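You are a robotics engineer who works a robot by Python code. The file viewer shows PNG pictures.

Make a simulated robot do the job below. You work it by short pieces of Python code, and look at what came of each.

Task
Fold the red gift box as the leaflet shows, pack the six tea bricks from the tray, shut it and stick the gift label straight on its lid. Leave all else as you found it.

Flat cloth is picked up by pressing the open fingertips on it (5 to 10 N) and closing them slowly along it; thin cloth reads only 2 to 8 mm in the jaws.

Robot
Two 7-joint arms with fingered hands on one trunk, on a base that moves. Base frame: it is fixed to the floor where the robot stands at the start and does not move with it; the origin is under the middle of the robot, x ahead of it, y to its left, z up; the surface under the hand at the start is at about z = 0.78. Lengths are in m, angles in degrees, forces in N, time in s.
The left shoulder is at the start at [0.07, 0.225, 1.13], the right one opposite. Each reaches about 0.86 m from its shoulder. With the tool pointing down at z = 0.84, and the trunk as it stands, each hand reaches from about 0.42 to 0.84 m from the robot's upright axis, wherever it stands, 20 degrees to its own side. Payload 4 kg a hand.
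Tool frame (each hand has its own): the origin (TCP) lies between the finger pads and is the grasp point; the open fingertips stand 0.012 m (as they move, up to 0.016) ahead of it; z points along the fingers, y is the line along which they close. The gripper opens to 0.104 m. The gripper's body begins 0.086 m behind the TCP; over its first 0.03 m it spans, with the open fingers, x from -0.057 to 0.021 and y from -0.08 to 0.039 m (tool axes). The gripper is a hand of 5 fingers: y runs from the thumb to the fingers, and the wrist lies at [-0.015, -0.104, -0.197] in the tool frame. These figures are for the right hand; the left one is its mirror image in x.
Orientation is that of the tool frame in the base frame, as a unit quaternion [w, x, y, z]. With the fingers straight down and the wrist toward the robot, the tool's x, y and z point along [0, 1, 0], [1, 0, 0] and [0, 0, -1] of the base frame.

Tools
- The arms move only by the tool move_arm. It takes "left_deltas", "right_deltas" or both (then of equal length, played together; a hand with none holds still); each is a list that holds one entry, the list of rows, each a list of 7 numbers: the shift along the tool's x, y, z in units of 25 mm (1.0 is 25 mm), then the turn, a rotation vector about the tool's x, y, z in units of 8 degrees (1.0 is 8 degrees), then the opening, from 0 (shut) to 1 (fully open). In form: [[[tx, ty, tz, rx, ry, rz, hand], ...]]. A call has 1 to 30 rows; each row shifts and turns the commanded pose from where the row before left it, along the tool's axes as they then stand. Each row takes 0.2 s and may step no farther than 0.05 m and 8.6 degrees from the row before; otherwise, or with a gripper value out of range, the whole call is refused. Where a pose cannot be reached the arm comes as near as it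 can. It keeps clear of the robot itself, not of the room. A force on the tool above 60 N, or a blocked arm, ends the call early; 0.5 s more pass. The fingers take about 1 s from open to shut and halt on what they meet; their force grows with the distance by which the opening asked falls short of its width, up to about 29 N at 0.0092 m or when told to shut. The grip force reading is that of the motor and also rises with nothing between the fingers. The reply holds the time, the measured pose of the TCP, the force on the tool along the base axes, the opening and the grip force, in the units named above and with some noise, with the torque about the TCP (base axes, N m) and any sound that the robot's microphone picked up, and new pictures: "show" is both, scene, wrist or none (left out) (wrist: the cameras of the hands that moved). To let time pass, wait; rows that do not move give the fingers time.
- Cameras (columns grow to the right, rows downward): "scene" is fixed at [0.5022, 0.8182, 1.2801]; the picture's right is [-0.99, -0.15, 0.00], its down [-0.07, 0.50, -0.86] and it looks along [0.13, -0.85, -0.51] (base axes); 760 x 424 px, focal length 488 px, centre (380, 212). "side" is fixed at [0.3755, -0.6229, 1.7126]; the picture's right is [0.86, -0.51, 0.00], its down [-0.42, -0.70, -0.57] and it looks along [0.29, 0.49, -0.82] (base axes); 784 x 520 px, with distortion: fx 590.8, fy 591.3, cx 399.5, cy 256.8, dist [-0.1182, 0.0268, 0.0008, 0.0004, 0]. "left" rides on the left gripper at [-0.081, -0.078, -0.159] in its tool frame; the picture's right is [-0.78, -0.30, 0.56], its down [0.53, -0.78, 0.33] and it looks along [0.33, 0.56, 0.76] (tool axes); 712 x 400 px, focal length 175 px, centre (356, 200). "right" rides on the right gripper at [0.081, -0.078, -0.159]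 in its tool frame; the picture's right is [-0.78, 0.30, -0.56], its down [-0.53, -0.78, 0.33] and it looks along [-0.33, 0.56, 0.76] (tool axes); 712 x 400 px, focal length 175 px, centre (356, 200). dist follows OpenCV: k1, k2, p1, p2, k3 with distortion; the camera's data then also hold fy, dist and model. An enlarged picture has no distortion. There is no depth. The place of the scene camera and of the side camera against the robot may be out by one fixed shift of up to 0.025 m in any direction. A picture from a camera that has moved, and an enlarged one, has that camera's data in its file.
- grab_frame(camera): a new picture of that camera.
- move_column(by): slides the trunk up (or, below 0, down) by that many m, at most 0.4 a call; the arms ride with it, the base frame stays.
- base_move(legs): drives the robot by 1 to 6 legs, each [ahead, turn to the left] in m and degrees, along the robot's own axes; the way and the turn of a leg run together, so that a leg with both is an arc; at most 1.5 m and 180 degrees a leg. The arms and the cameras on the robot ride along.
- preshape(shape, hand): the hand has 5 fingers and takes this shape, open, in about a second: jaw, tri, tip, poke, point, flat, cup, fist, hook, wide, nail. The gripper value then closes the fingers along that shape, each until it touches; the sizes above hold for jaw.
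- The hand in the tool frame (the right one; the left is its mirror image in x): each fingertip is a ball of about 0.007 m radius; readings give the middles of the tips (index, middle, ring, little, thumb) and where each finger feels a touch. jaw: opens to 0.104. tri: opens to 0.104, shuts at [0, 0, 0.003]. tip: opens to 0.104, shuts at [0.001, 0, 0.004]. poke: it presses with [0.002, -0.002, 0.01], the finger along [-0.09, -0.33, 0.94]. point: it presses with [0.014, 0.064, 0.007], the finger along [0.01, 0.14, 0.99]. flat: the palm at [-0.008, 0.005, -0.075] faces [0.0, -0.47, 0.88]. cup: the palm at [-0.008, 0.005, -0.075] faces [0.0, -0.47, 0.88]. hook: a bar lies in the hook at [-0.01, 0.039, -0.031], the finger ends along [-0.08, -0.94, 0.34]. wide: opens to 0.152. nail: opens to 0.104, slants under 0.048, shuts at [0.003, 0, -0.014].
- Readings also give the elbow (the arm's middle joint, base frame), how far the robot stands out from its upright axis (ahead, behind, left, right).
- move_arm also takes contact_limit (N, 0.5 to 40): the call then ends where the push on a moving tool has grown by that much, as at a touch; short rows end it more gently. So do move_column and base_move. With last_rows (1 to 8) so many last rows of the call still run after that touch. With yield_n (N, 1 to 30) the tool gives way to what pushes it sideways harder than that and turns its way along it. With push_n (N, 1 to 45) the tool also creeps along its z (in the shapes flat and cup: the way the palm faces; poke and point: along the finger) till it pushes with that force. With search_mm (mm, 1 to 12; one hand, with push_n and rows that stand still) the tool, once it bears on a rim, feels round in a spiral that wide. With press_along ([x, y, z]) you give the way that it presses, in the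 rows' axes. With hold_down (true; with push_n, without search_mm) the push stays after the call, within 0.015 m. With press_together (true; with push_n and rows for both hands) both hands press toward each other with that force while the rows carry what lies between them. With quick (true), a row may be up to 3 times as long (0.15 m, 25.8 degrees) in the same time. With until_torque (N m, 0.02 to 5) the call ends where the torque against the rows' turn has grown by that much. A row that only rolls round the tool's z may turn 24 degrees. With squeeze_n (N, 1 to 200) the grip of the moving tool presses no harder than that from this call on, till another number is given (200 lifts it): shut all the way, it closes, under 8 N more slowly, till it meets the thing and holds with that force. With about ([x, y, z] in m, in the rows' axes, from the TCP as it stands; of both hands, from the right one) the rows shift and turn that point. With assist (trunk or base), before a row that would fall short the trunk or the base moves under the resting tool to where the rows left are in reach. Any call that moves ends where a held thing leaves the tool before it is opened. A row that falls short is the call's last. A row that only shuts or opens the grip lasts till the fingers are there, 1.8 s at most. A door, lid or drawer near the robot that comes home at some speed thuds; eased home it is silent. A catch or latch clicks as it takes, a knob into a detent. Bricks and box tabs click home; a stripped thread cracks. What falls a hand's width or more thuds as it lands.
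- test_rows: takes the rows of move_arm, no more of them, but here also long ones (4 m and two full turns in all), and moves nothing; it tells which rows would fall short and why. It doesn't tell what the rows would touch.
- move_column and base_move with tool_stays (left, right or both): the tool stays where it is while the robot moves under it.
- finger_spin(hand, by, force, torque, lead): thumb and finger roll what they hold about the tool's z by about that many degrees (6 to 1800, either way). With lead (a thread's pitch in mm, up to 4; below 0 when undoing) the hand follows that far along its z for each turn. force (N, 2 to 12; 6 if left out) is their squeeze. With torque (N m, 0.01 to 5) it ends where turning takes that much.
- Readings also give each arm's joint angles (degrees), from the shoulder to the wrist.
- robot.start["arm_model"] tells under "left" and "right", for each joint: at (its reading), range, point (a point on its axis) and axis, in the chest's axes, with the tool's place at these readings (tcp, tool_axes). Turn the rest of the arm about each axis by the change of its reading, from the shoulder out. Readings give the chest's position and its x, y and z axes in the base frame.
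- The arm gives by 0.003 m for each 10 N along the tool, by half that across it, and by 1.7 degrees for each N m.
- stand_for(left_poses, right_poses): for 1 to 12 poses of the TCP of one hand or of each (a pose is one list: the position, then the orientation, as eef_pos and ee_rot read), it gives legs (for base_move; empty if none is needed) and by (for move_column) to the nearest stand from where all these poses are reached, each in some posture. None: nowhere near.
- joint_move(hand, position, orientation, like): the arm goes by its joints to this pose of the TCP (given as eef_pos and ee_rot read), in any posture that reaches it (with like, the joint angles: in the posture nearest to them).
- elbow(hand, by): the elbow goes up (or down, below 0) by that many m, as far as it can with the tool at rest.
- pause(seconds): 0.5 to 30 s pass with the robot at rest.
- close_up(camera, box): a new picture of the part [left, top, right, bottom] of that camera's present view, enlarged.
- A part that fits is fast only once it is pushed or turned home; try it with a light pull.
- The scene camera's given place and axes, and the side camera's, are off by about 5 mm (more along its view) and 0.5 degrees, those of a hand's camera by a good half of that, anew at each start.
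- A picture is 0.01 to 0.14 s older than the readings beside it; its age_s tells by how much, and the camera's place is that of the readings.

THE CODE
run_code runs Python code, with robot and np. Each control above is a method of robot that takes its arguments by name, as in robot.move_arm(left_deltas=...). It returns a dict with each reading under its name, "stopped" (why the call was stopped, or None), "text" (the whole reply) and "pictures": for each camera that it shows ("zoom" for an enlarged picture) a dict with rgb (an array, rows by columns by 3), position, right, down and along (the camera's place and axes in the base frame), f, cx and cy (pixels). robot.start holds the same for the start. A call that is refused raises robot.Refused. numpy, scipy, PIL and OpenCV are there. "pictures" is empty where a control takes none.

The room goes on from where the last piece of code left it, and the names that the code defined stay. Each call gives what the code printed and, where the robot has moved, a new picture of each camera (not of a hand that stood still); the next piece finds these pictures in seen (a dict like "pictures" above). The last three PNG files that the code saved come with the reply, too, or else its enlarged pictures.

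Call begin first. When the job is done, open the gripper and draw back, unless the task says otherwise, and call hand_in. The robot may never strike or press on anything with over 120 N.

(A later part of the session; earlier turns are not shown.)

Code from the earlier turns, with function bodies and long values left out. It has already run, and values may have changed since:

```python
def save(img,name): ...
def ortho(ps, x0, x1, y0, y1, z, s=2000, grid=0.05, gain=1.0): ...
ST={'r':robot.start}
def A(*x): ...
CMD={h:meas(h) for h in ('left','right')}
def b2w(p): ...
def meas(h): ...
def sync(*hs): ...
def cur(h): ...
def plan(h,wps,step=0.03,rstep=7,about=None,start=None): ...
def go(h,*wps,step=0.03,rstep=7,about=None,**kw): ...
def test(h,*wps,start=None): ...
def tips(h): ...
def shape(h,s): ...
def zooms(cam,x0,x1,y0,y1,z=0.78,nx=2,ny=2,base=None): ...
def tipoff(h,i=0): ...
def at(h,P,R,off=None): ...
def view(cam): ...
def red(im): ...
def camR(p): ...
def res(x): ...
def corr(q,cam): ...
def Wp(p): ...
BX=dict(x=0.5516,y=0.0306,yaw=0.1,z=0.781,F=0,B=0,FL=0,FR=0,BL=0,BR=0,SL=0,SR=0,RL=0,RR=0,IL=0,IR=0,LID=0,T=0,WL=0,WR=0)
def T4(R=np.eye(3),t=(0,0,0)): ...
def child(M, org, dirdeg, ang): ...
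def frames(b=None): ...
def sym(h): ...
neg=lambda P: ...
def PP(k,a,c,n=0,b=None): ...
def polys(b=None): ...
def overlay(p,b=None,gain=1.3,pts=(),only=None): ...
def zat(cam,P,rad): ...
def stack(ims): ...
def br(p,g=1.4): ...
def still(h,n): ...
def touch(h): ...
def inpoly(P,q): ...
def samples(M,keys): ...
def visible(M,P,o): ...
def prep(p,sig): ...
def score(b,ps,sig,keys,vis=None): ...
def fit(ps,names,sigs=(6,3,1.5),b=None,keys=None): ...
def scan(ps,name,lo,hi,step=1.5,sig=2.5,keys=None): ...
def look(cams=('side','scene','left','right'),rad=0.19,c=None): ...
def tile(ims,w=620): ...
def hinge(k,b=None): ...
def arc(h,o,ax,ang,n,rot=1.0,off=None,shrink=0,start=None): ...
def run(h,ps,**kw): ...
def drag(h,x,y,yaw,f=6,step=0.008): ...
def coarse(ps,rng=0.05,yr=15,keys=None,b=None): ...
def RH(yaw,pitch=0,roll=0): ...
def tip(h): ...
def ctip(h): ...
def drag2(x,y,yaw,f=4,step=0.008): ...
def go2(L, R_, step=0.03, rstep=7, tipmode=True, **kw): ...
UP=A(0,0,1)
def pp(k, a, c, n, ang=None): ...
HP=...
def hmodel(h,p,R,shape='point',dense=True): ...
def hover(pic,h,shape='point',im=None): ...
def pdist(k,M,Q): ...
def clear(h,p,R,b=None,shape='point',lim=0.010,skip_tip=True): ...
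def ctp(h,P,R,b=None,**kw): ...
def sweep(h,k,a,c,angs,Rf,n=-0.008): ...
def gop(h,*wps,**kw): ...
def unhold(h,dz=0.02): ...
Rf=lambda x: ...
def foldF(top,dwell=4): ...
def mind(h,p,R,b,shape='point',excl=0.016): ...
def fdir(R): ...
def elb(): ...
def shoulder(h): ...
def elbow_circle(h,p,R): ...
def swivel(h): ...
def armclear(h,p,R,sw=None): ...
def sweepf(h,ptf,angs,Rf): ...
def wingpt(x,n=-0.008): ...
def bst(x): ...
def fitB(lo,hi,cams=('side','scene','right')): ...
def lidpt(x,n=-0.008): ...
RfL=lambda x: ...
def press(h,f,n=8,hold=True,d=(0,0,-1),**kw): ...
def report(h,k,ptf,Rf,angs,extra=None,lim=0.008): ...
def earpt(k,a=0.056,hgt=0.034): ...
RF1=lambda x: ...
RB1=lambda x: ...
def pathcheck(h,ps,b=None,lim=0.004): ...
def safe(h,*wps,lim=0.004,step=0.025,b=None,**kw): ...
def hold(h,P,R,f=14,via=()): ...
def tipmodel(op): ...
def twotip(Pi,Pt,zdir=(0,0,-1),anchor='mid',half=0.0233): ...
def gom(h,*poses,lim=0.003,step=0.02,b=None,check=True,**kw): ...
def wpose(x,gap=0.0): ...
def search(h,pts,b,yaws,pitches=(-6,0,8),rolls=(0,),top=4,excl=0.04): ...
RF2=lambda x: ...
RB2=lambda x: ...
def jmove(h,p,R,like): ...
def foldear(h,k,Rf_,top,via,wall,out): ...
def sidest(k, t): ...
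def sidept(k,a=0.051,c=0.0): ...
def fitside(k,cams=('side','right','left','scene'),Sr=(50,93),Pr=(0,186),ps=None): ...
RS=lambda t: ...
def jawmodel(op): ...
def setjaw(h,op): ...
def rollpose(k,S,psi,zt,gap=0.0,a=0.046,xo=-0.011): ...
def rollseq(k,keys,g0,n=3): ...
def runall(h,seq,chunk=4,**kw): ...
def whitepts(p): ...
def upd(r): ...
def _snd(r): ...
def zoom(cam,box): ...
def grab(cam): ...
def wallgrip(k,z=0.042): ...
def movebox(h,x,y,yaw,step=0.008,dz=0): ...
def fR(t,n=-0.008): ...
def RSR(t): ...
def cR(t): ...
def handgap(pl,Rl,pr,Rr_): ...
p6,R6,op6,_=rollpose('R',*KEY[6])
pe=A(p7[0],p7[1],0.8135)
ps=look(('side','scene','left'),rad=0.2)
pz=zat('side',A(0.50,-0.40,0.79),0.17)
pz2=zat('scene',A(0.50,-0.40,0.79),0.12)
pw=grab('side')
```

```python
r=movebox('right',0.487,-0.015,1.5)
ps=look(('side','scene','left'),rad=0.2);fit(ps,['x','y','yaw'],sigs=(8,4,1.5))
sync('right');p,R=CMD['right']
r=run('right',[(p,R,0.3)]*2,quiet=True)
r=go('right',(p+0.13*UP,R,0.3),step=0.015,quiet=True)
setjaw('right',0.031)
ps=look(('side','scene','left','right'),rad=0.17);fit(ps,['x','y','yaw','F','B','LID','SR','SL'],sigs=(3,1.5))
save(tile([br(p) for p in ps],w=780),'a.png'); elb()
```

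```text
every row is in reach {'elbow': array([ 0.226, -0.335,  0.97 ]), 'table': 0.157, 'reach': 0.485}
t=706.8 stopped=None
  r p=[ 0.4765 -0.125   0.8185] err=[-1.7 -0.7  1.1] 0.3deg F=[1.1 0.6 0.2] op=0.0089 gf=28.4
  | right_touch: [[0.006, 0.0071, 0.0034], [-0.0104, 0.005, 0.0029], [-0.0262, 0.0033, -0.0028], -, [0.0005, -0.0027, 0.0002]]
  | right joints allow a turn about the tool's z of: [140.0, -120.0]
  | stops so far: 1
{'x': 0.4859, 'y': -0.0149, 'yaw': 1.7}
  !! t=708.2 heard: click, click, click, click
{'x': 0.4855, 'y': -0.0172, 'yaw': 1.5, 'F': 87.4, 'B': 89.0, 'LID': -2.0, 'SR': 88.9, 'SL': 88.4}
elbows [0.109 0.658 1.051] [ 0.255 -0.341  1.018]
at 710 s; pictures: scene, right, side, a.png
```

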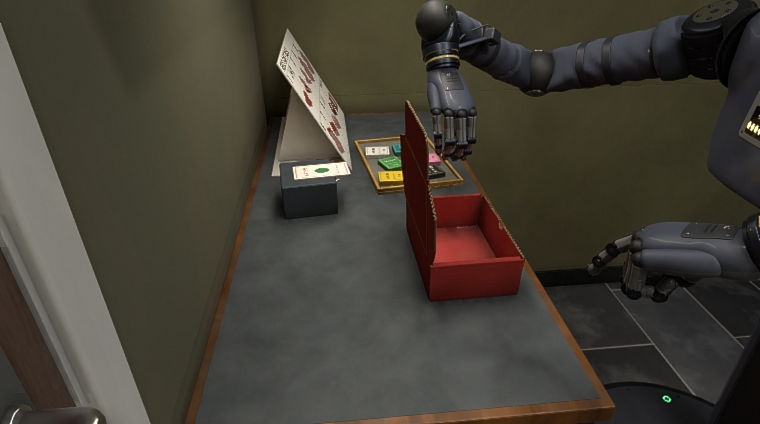

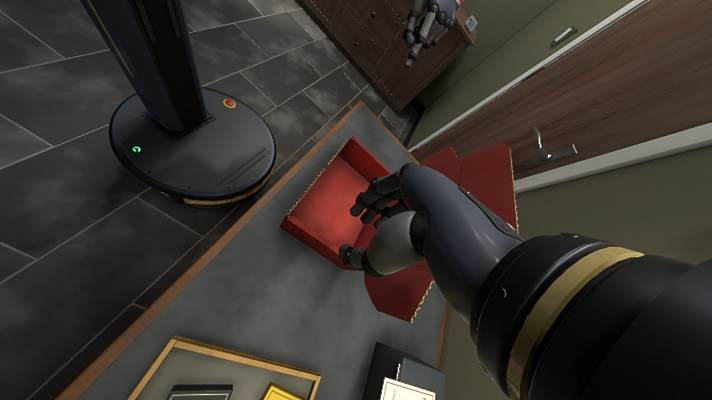

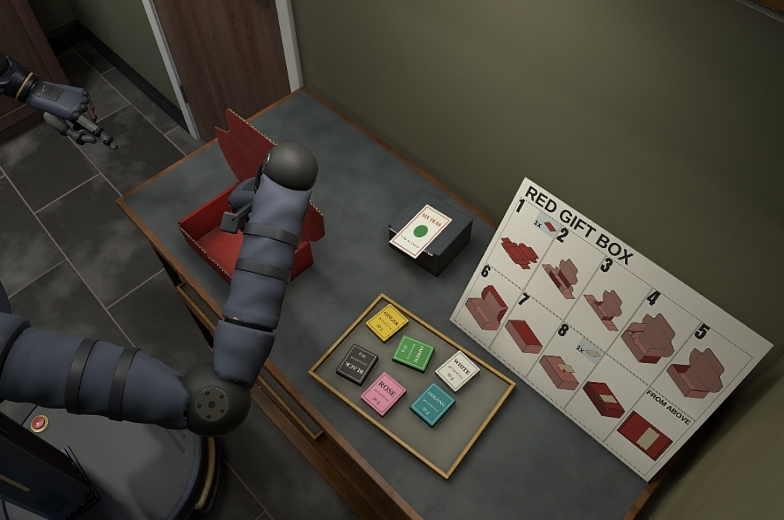

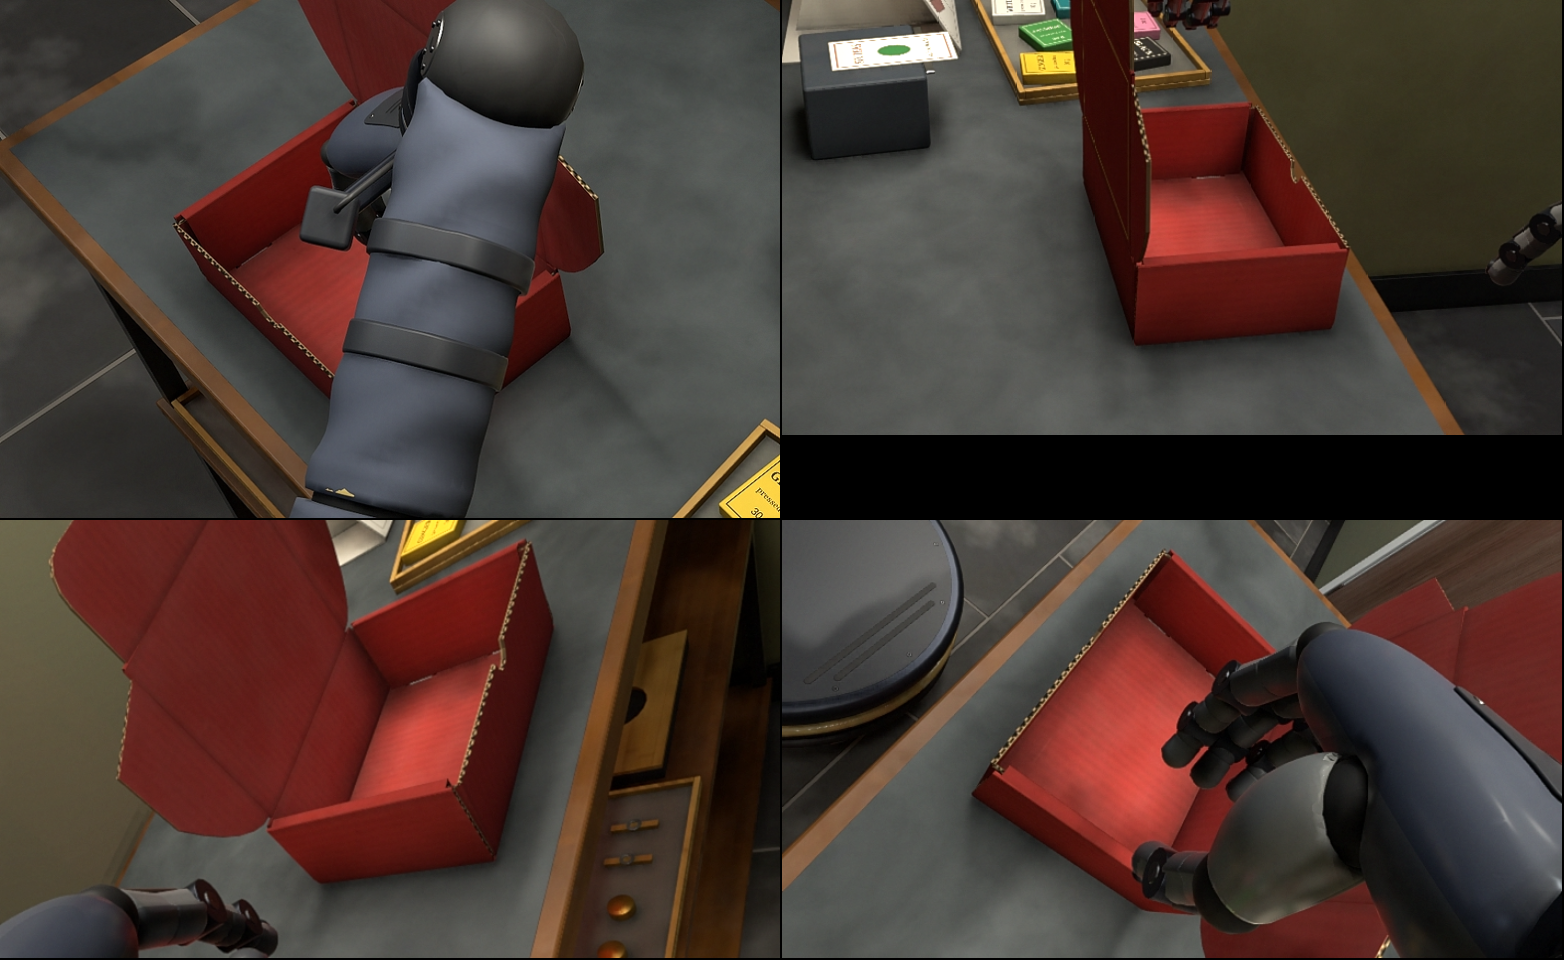

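```python
gom('right',(A(0.40,-0.12,0.97),RH(70,5)))
ims=[]
for cam,k,c in (('scene','R',0.038),('left','R',0.038),('side','L',0.038),('side','L',-0.038),('right','L',-0.038),('right','L',0.038)):
    s=1 if k=='L' else -1
    ims.append(br(zat(cam,PP('base',c,s*0.10,0.005),0.03),1.8))
save(tile(ims,w=760),'a.png')
ps=look(('side','scene','left','right'),rad=0.15);fit(ps,['x','y','yaw','F','B','LID','SR','SL','RR','IR','RL','IL'],sigs=(2,1.2))
save(tile([br(p) for p in ps],w=780),'b.png')
```

```text
{'x': 0.4851, 'y': -0.0167, 'yaw': 1.4, 'F': 88.3, 'B': 88.8, 'LID': -1.9, 'SR': 89.4, 'SL': 87.5, 'RR': 95.9, 'IR': 81.9, 'RL': 119.2, 'IL': 61.6}
at 712 s; pictures: scene, right, side, a.png, b.png
```

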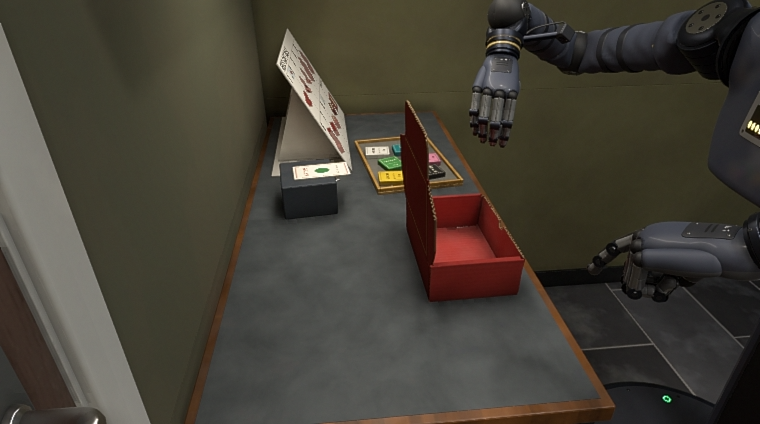

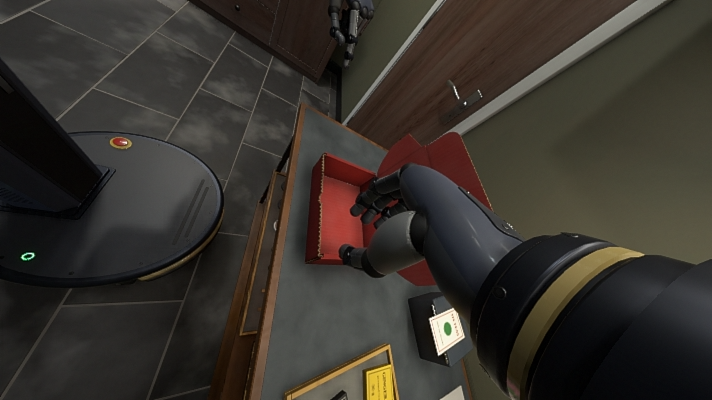

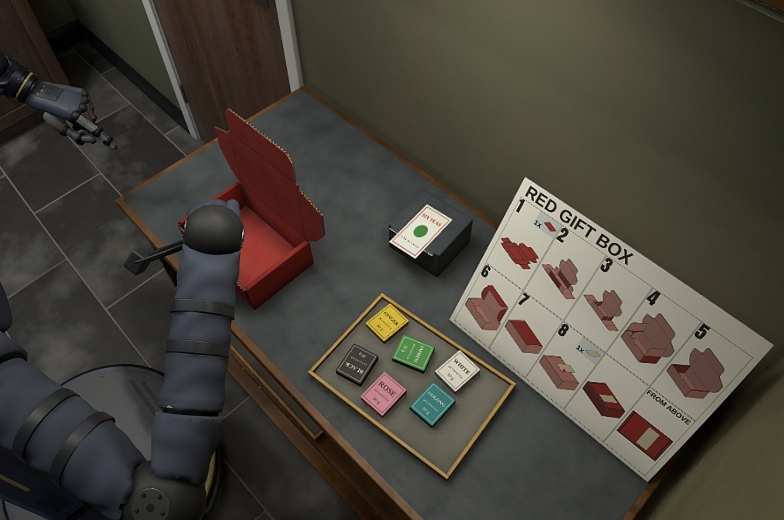

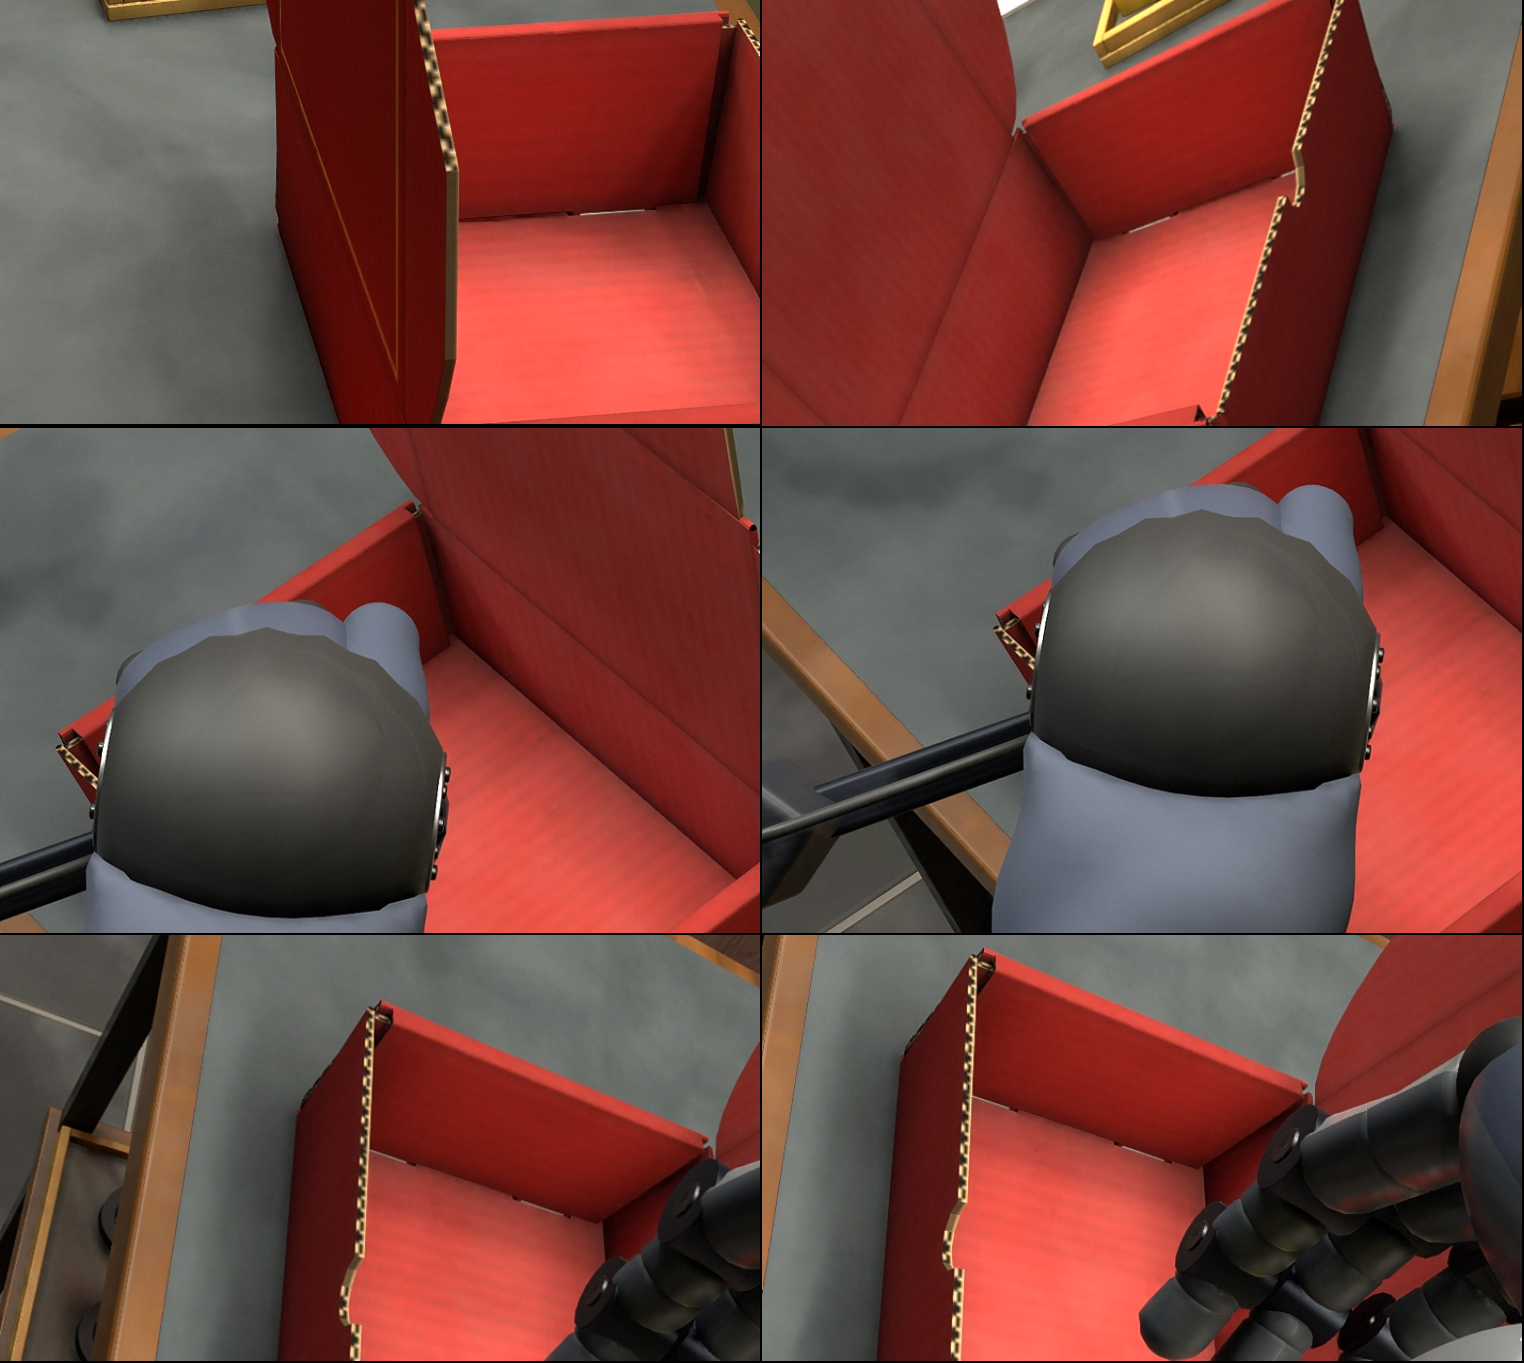

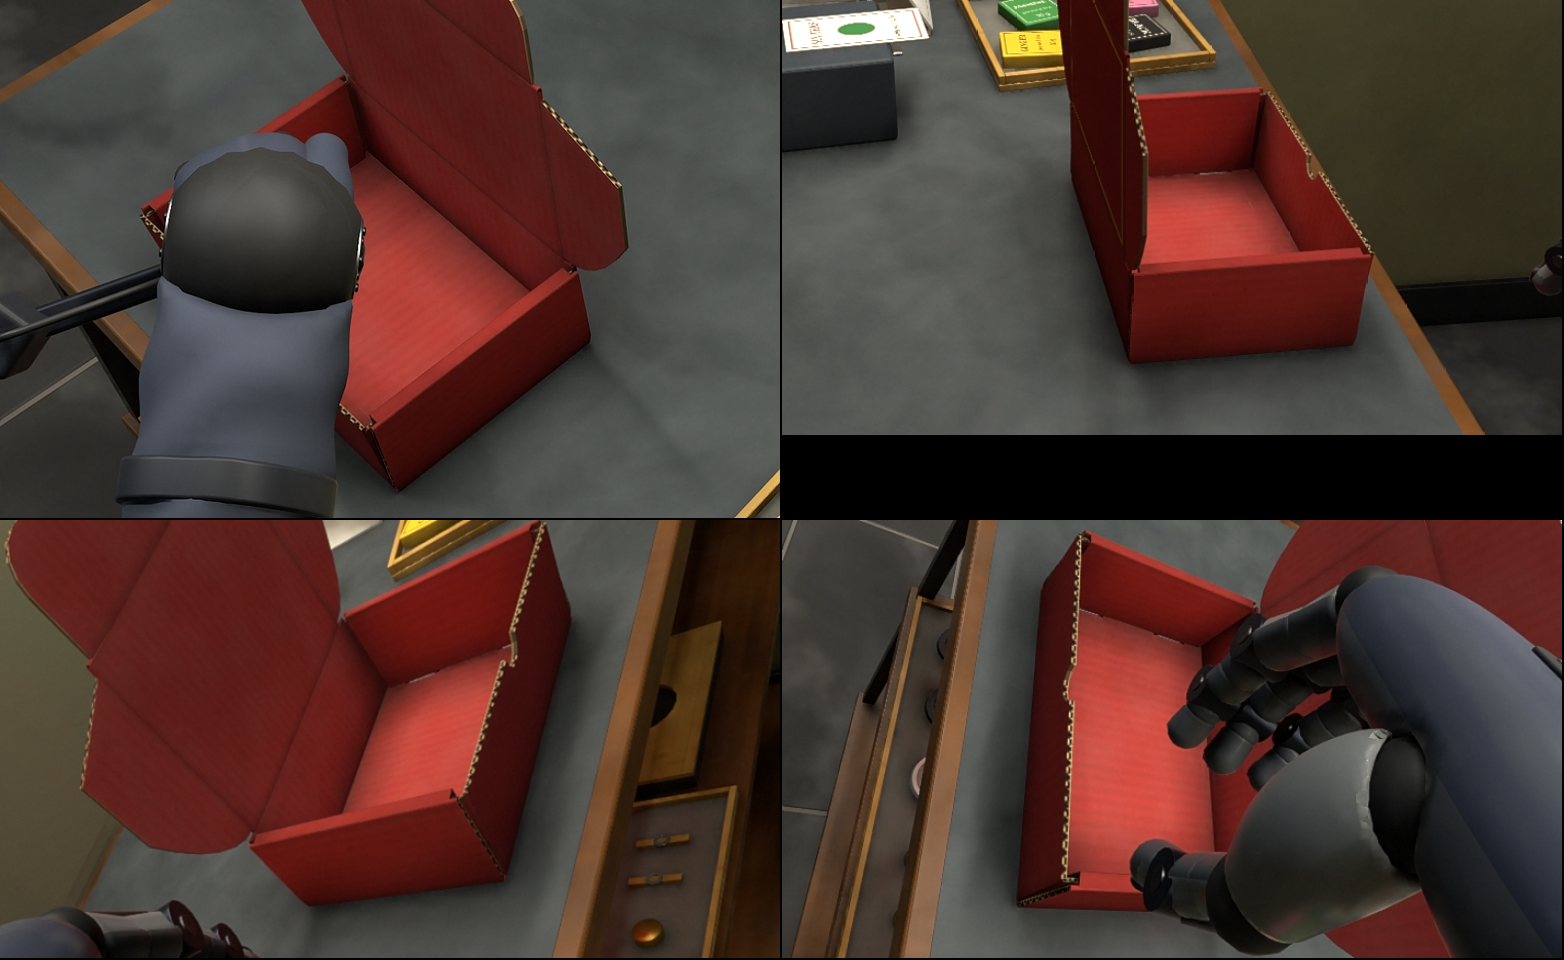

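```python
BX.update(SL=89.4,RL=91,IL=87,SR=89.4,RR=91,IR=87)
R=RH(90+BX['yaw'],0);P=PP('base',-0.005,-0.1052,0.069)
setjaw('right',0.0)
gom('right',(P+0.06*UP,R,0),(P+0.018*UP,R,0),lim=0.002)
r=press('right',12,n=14,hold=False,quiet=True)
print(meas('right')[0],b2w(r['right_force']).round(1),r.get('right_touch'))
z1=br(zat('scene',PP('base',-0.02,-0.10,0.005),0.03),1.8)
sync('right');go('right',(P+0.08*UP,R),step=0.015,quiet=True)
gom('right',(A(0.40,-0.20,0.97),RH(60,5)))
save(tile([z1,br(zat('scene',PP('base',-0.02,-0.10,0.005),0.03),1.8),br(zat('left',PP('base',0.02,-0.10,0.005),0.03),1.8),br(zat('side',PP('base',0.0,0.10,0.005),0.03),1.8)],w=760),'a.png')
```

```text
[ 0.4816 -0.1204  0.8573] [ 0.8 -0.7  9.2] [None, None, [-0.0245, 0.0004, 0.0069], None, None]
at 721 s; pictures: scene, right, side, a.png
```

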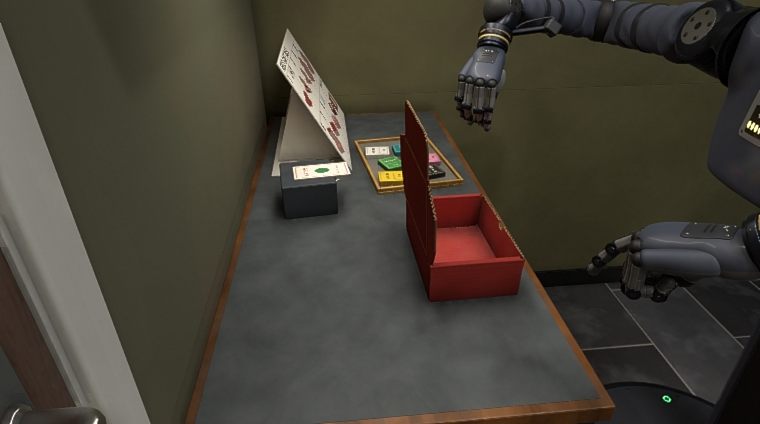

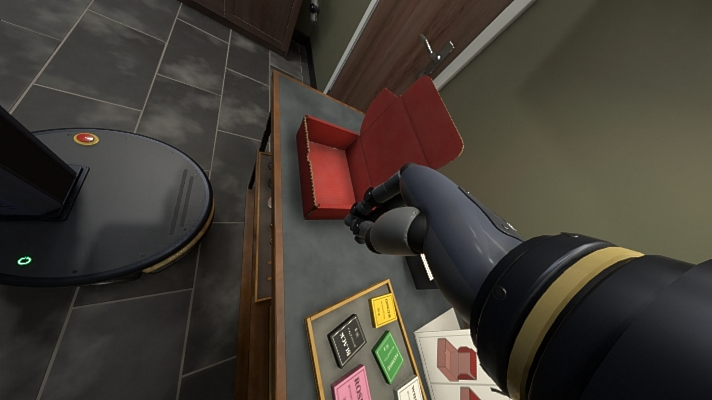

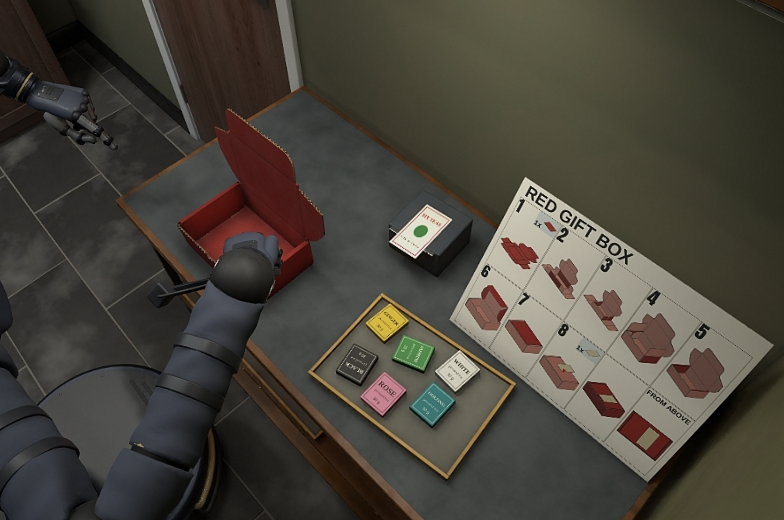

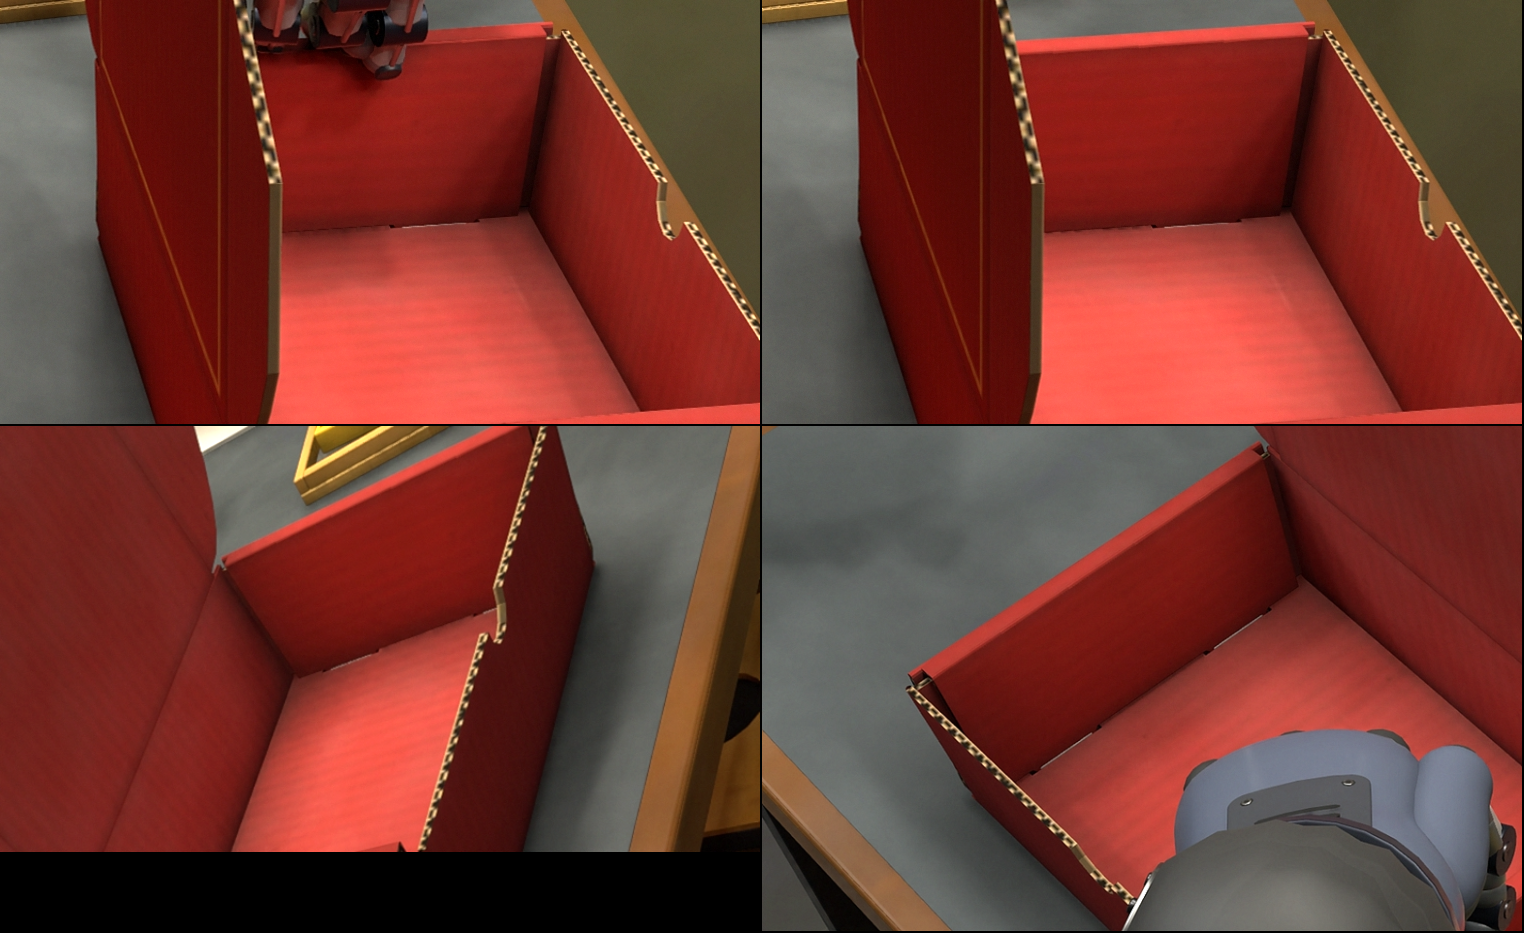

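```python
ps=[grab(c) for c in ('left','right','side')]
save(tile([ortho([p],-1.2,0.6,-1.2,1.2,0.0,s=320,grid=0.2,gain=1.8) for p in ps[:2]],w=770),'a.png')
save(tile([br(p,1.8) for p in ps[:2]],w=770),'b.png')
r=ST['r'];print(r['robot x, y, heading'],b2w([*r['robot x, y, heading'][:2],0]),r['stands out'],r['left_joint angles'],r['right_joint angles']);elb()
```

```text
[-0.0519, 0.1091, 13.6] [-0.0246  0.1183  0.    ] [0.489, 0.27, 0.617, 0.621] [24.8, 74.4, -22.6, 139.7, 78.0, -56.3, 6.2] [24.5, 85.4, -17.3, 116.3, 113.1, -63.6, -36.0]
elbows [0.105 0.657 1.052] [ 0.074 -0.436  1.11 ]
at 723 s; pictures: a.png, b.png
```

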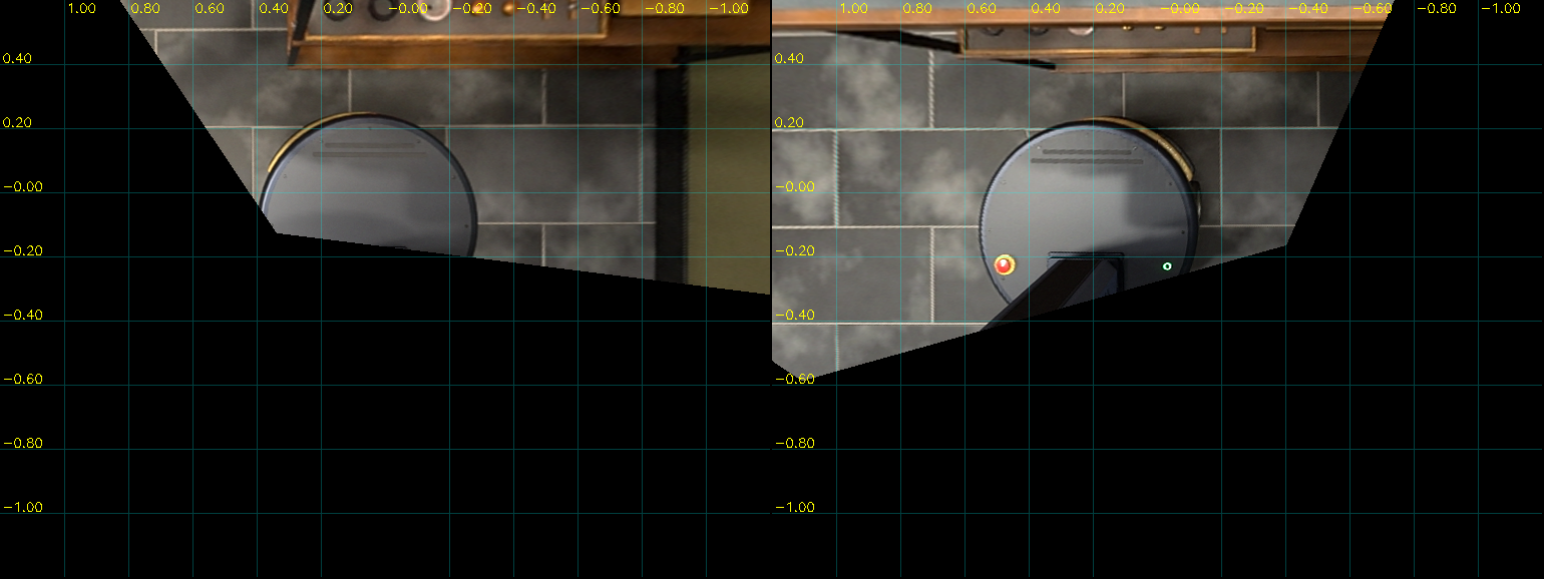

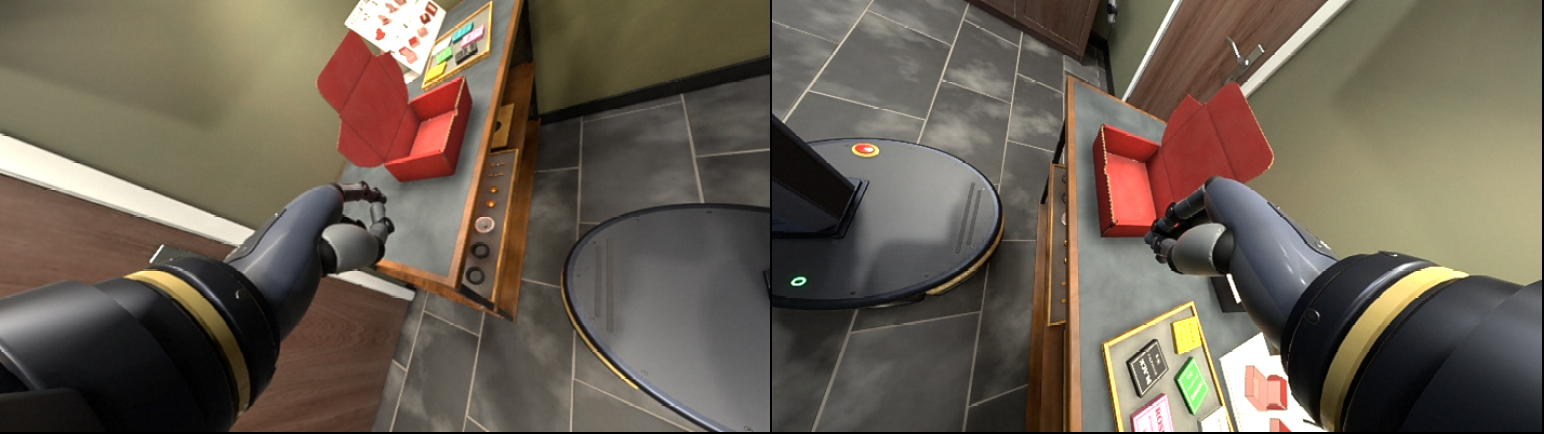

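```python
r=upd(robot.base_move(legs=[[-0.30,0],[0,-32.6],[0.38,0],[0,32.7]]))
sync();print(r['stopped'],b2w([*r['robot x, y, heading'][:2],0]),r['robot x, y, heading'],r['stands out']);elb();print(meas('left')[0],meas('right')[0],shoulder('right'))
print(HP['point'])
```

```text
None [-0.0024 -0.0908  0.    ] [0.0192, -0.0888, 13.5] [0.49, 0.27, 0.617, 0.621]
elbows [0.122 0.452 1.05 ] [ 0.09  -0.645  1.111]
[0.3898 0.0991 0.9406] [ 0.4191 -0.4083  0.9659] [ 0.0629 -0.3152  1.1294]
[[(0.012, 0.03, -0.083, 0.011), (0.012, 0.054, -0.045, 0.009), (0.013, 0.059, -0.019, 0.008), (0.013, 0.062, 0.001, 0.007)], [(-0.01, 0.032, -0.088, 0.011), (-0.01, 0.03, -0.038, 0.009), (-0.009, 0.002, -0.036, 0.008), (-0.009, -0.007, -0.058, 0.007)], [(-0.03, 0.028, -0.088, 0.011), (-0.028, 0.024, -0.042, 0.009), (-0.026, -0.003, -0.04, 0.008), (-0.025, -0.01, -0.062, 0.007)], [(-0.047, 0.02, -0.09, 0.011), (-0.044, 0.015, -0.048, 0.009), (-0.04, -0.005, -0.046, 0.008), (-0.037, -0.011, -0.067, 0.007)], [(0.005, -0.04, -0.105, 0.015), (0.014, -0.024, -0.06, 0.013), (0.018, 0.003, -0.031, 0.01), (0.018, 0.031, -0.027, 0.008)], [(0.008, 0.022, -0.098, 0.016), (0.0, -0.055, -0.138, 0.02)], [(-0.02, 0.024, -0.098, 0.016), (-0.015, -0.055, -0.138, 0.02)], [(-0.043, 0.014, -0.098, 0.016), (-0.03, -0.055, -0.138, 0.02)], [(-0.015, -0.075, -0.158, 0.04), (-0.015, -0.104, -0.197, 0.042)], [(0.081, -0.078, -0.159, 0.02), (0.089, -0.092, -0.178, 0.02)]]
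at 733 s; pictures: scene, right, left, side
```

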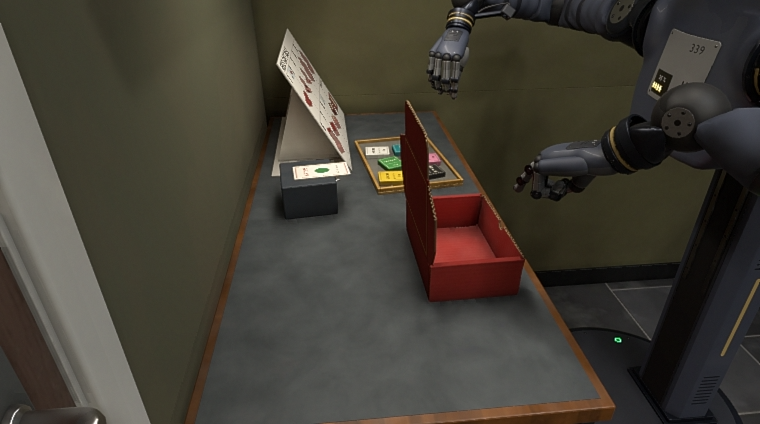

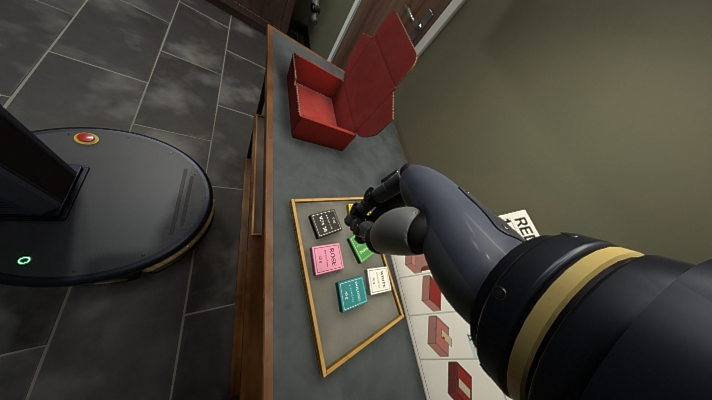

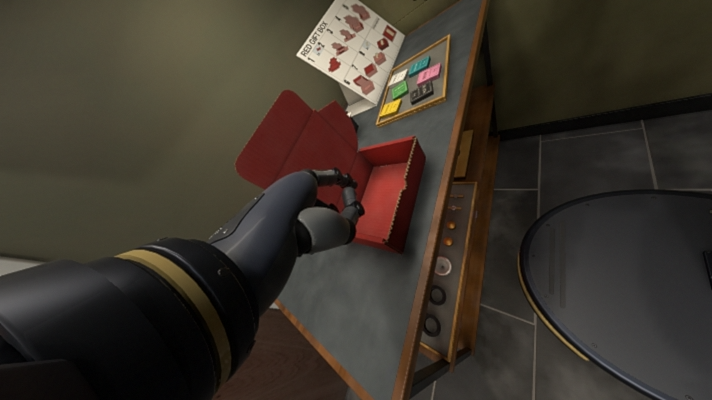

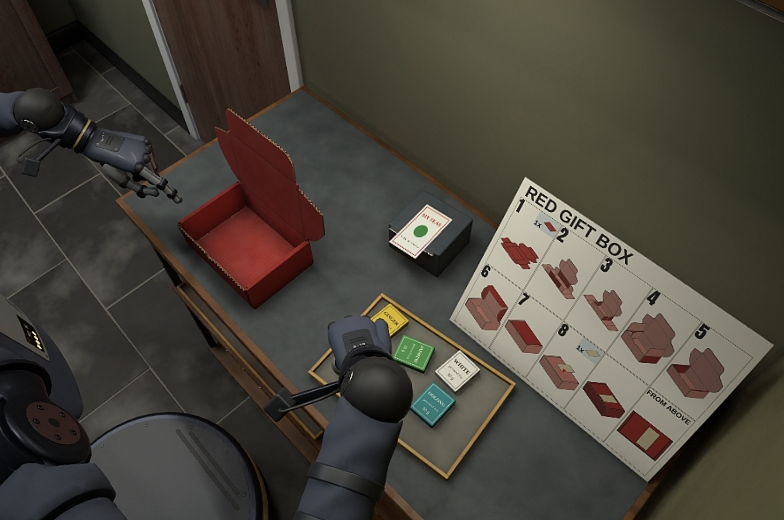

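```python
safe('left',(A(0.40,0.16,0.97),RH(-50,10)))
pr=zat('right',A(0.51,-0.40,0.79),0.14); pc=zat('scene',A(0.51,-0.40,0.79),0.1); pl=zat('left',A(0.51,-0.40,0.79),0.12)
PZ=pz
ims=[ortho([p],0.42,0.63,-0.53,-0.28,0.803,s=3000,grid=0.02,gain=1.3) for p in (PZ,pr,pc,pl)]
save(tile(ims,w=750),'a.png')
```

```text
at 737 s; pictures: scene, left, side, a.png
```

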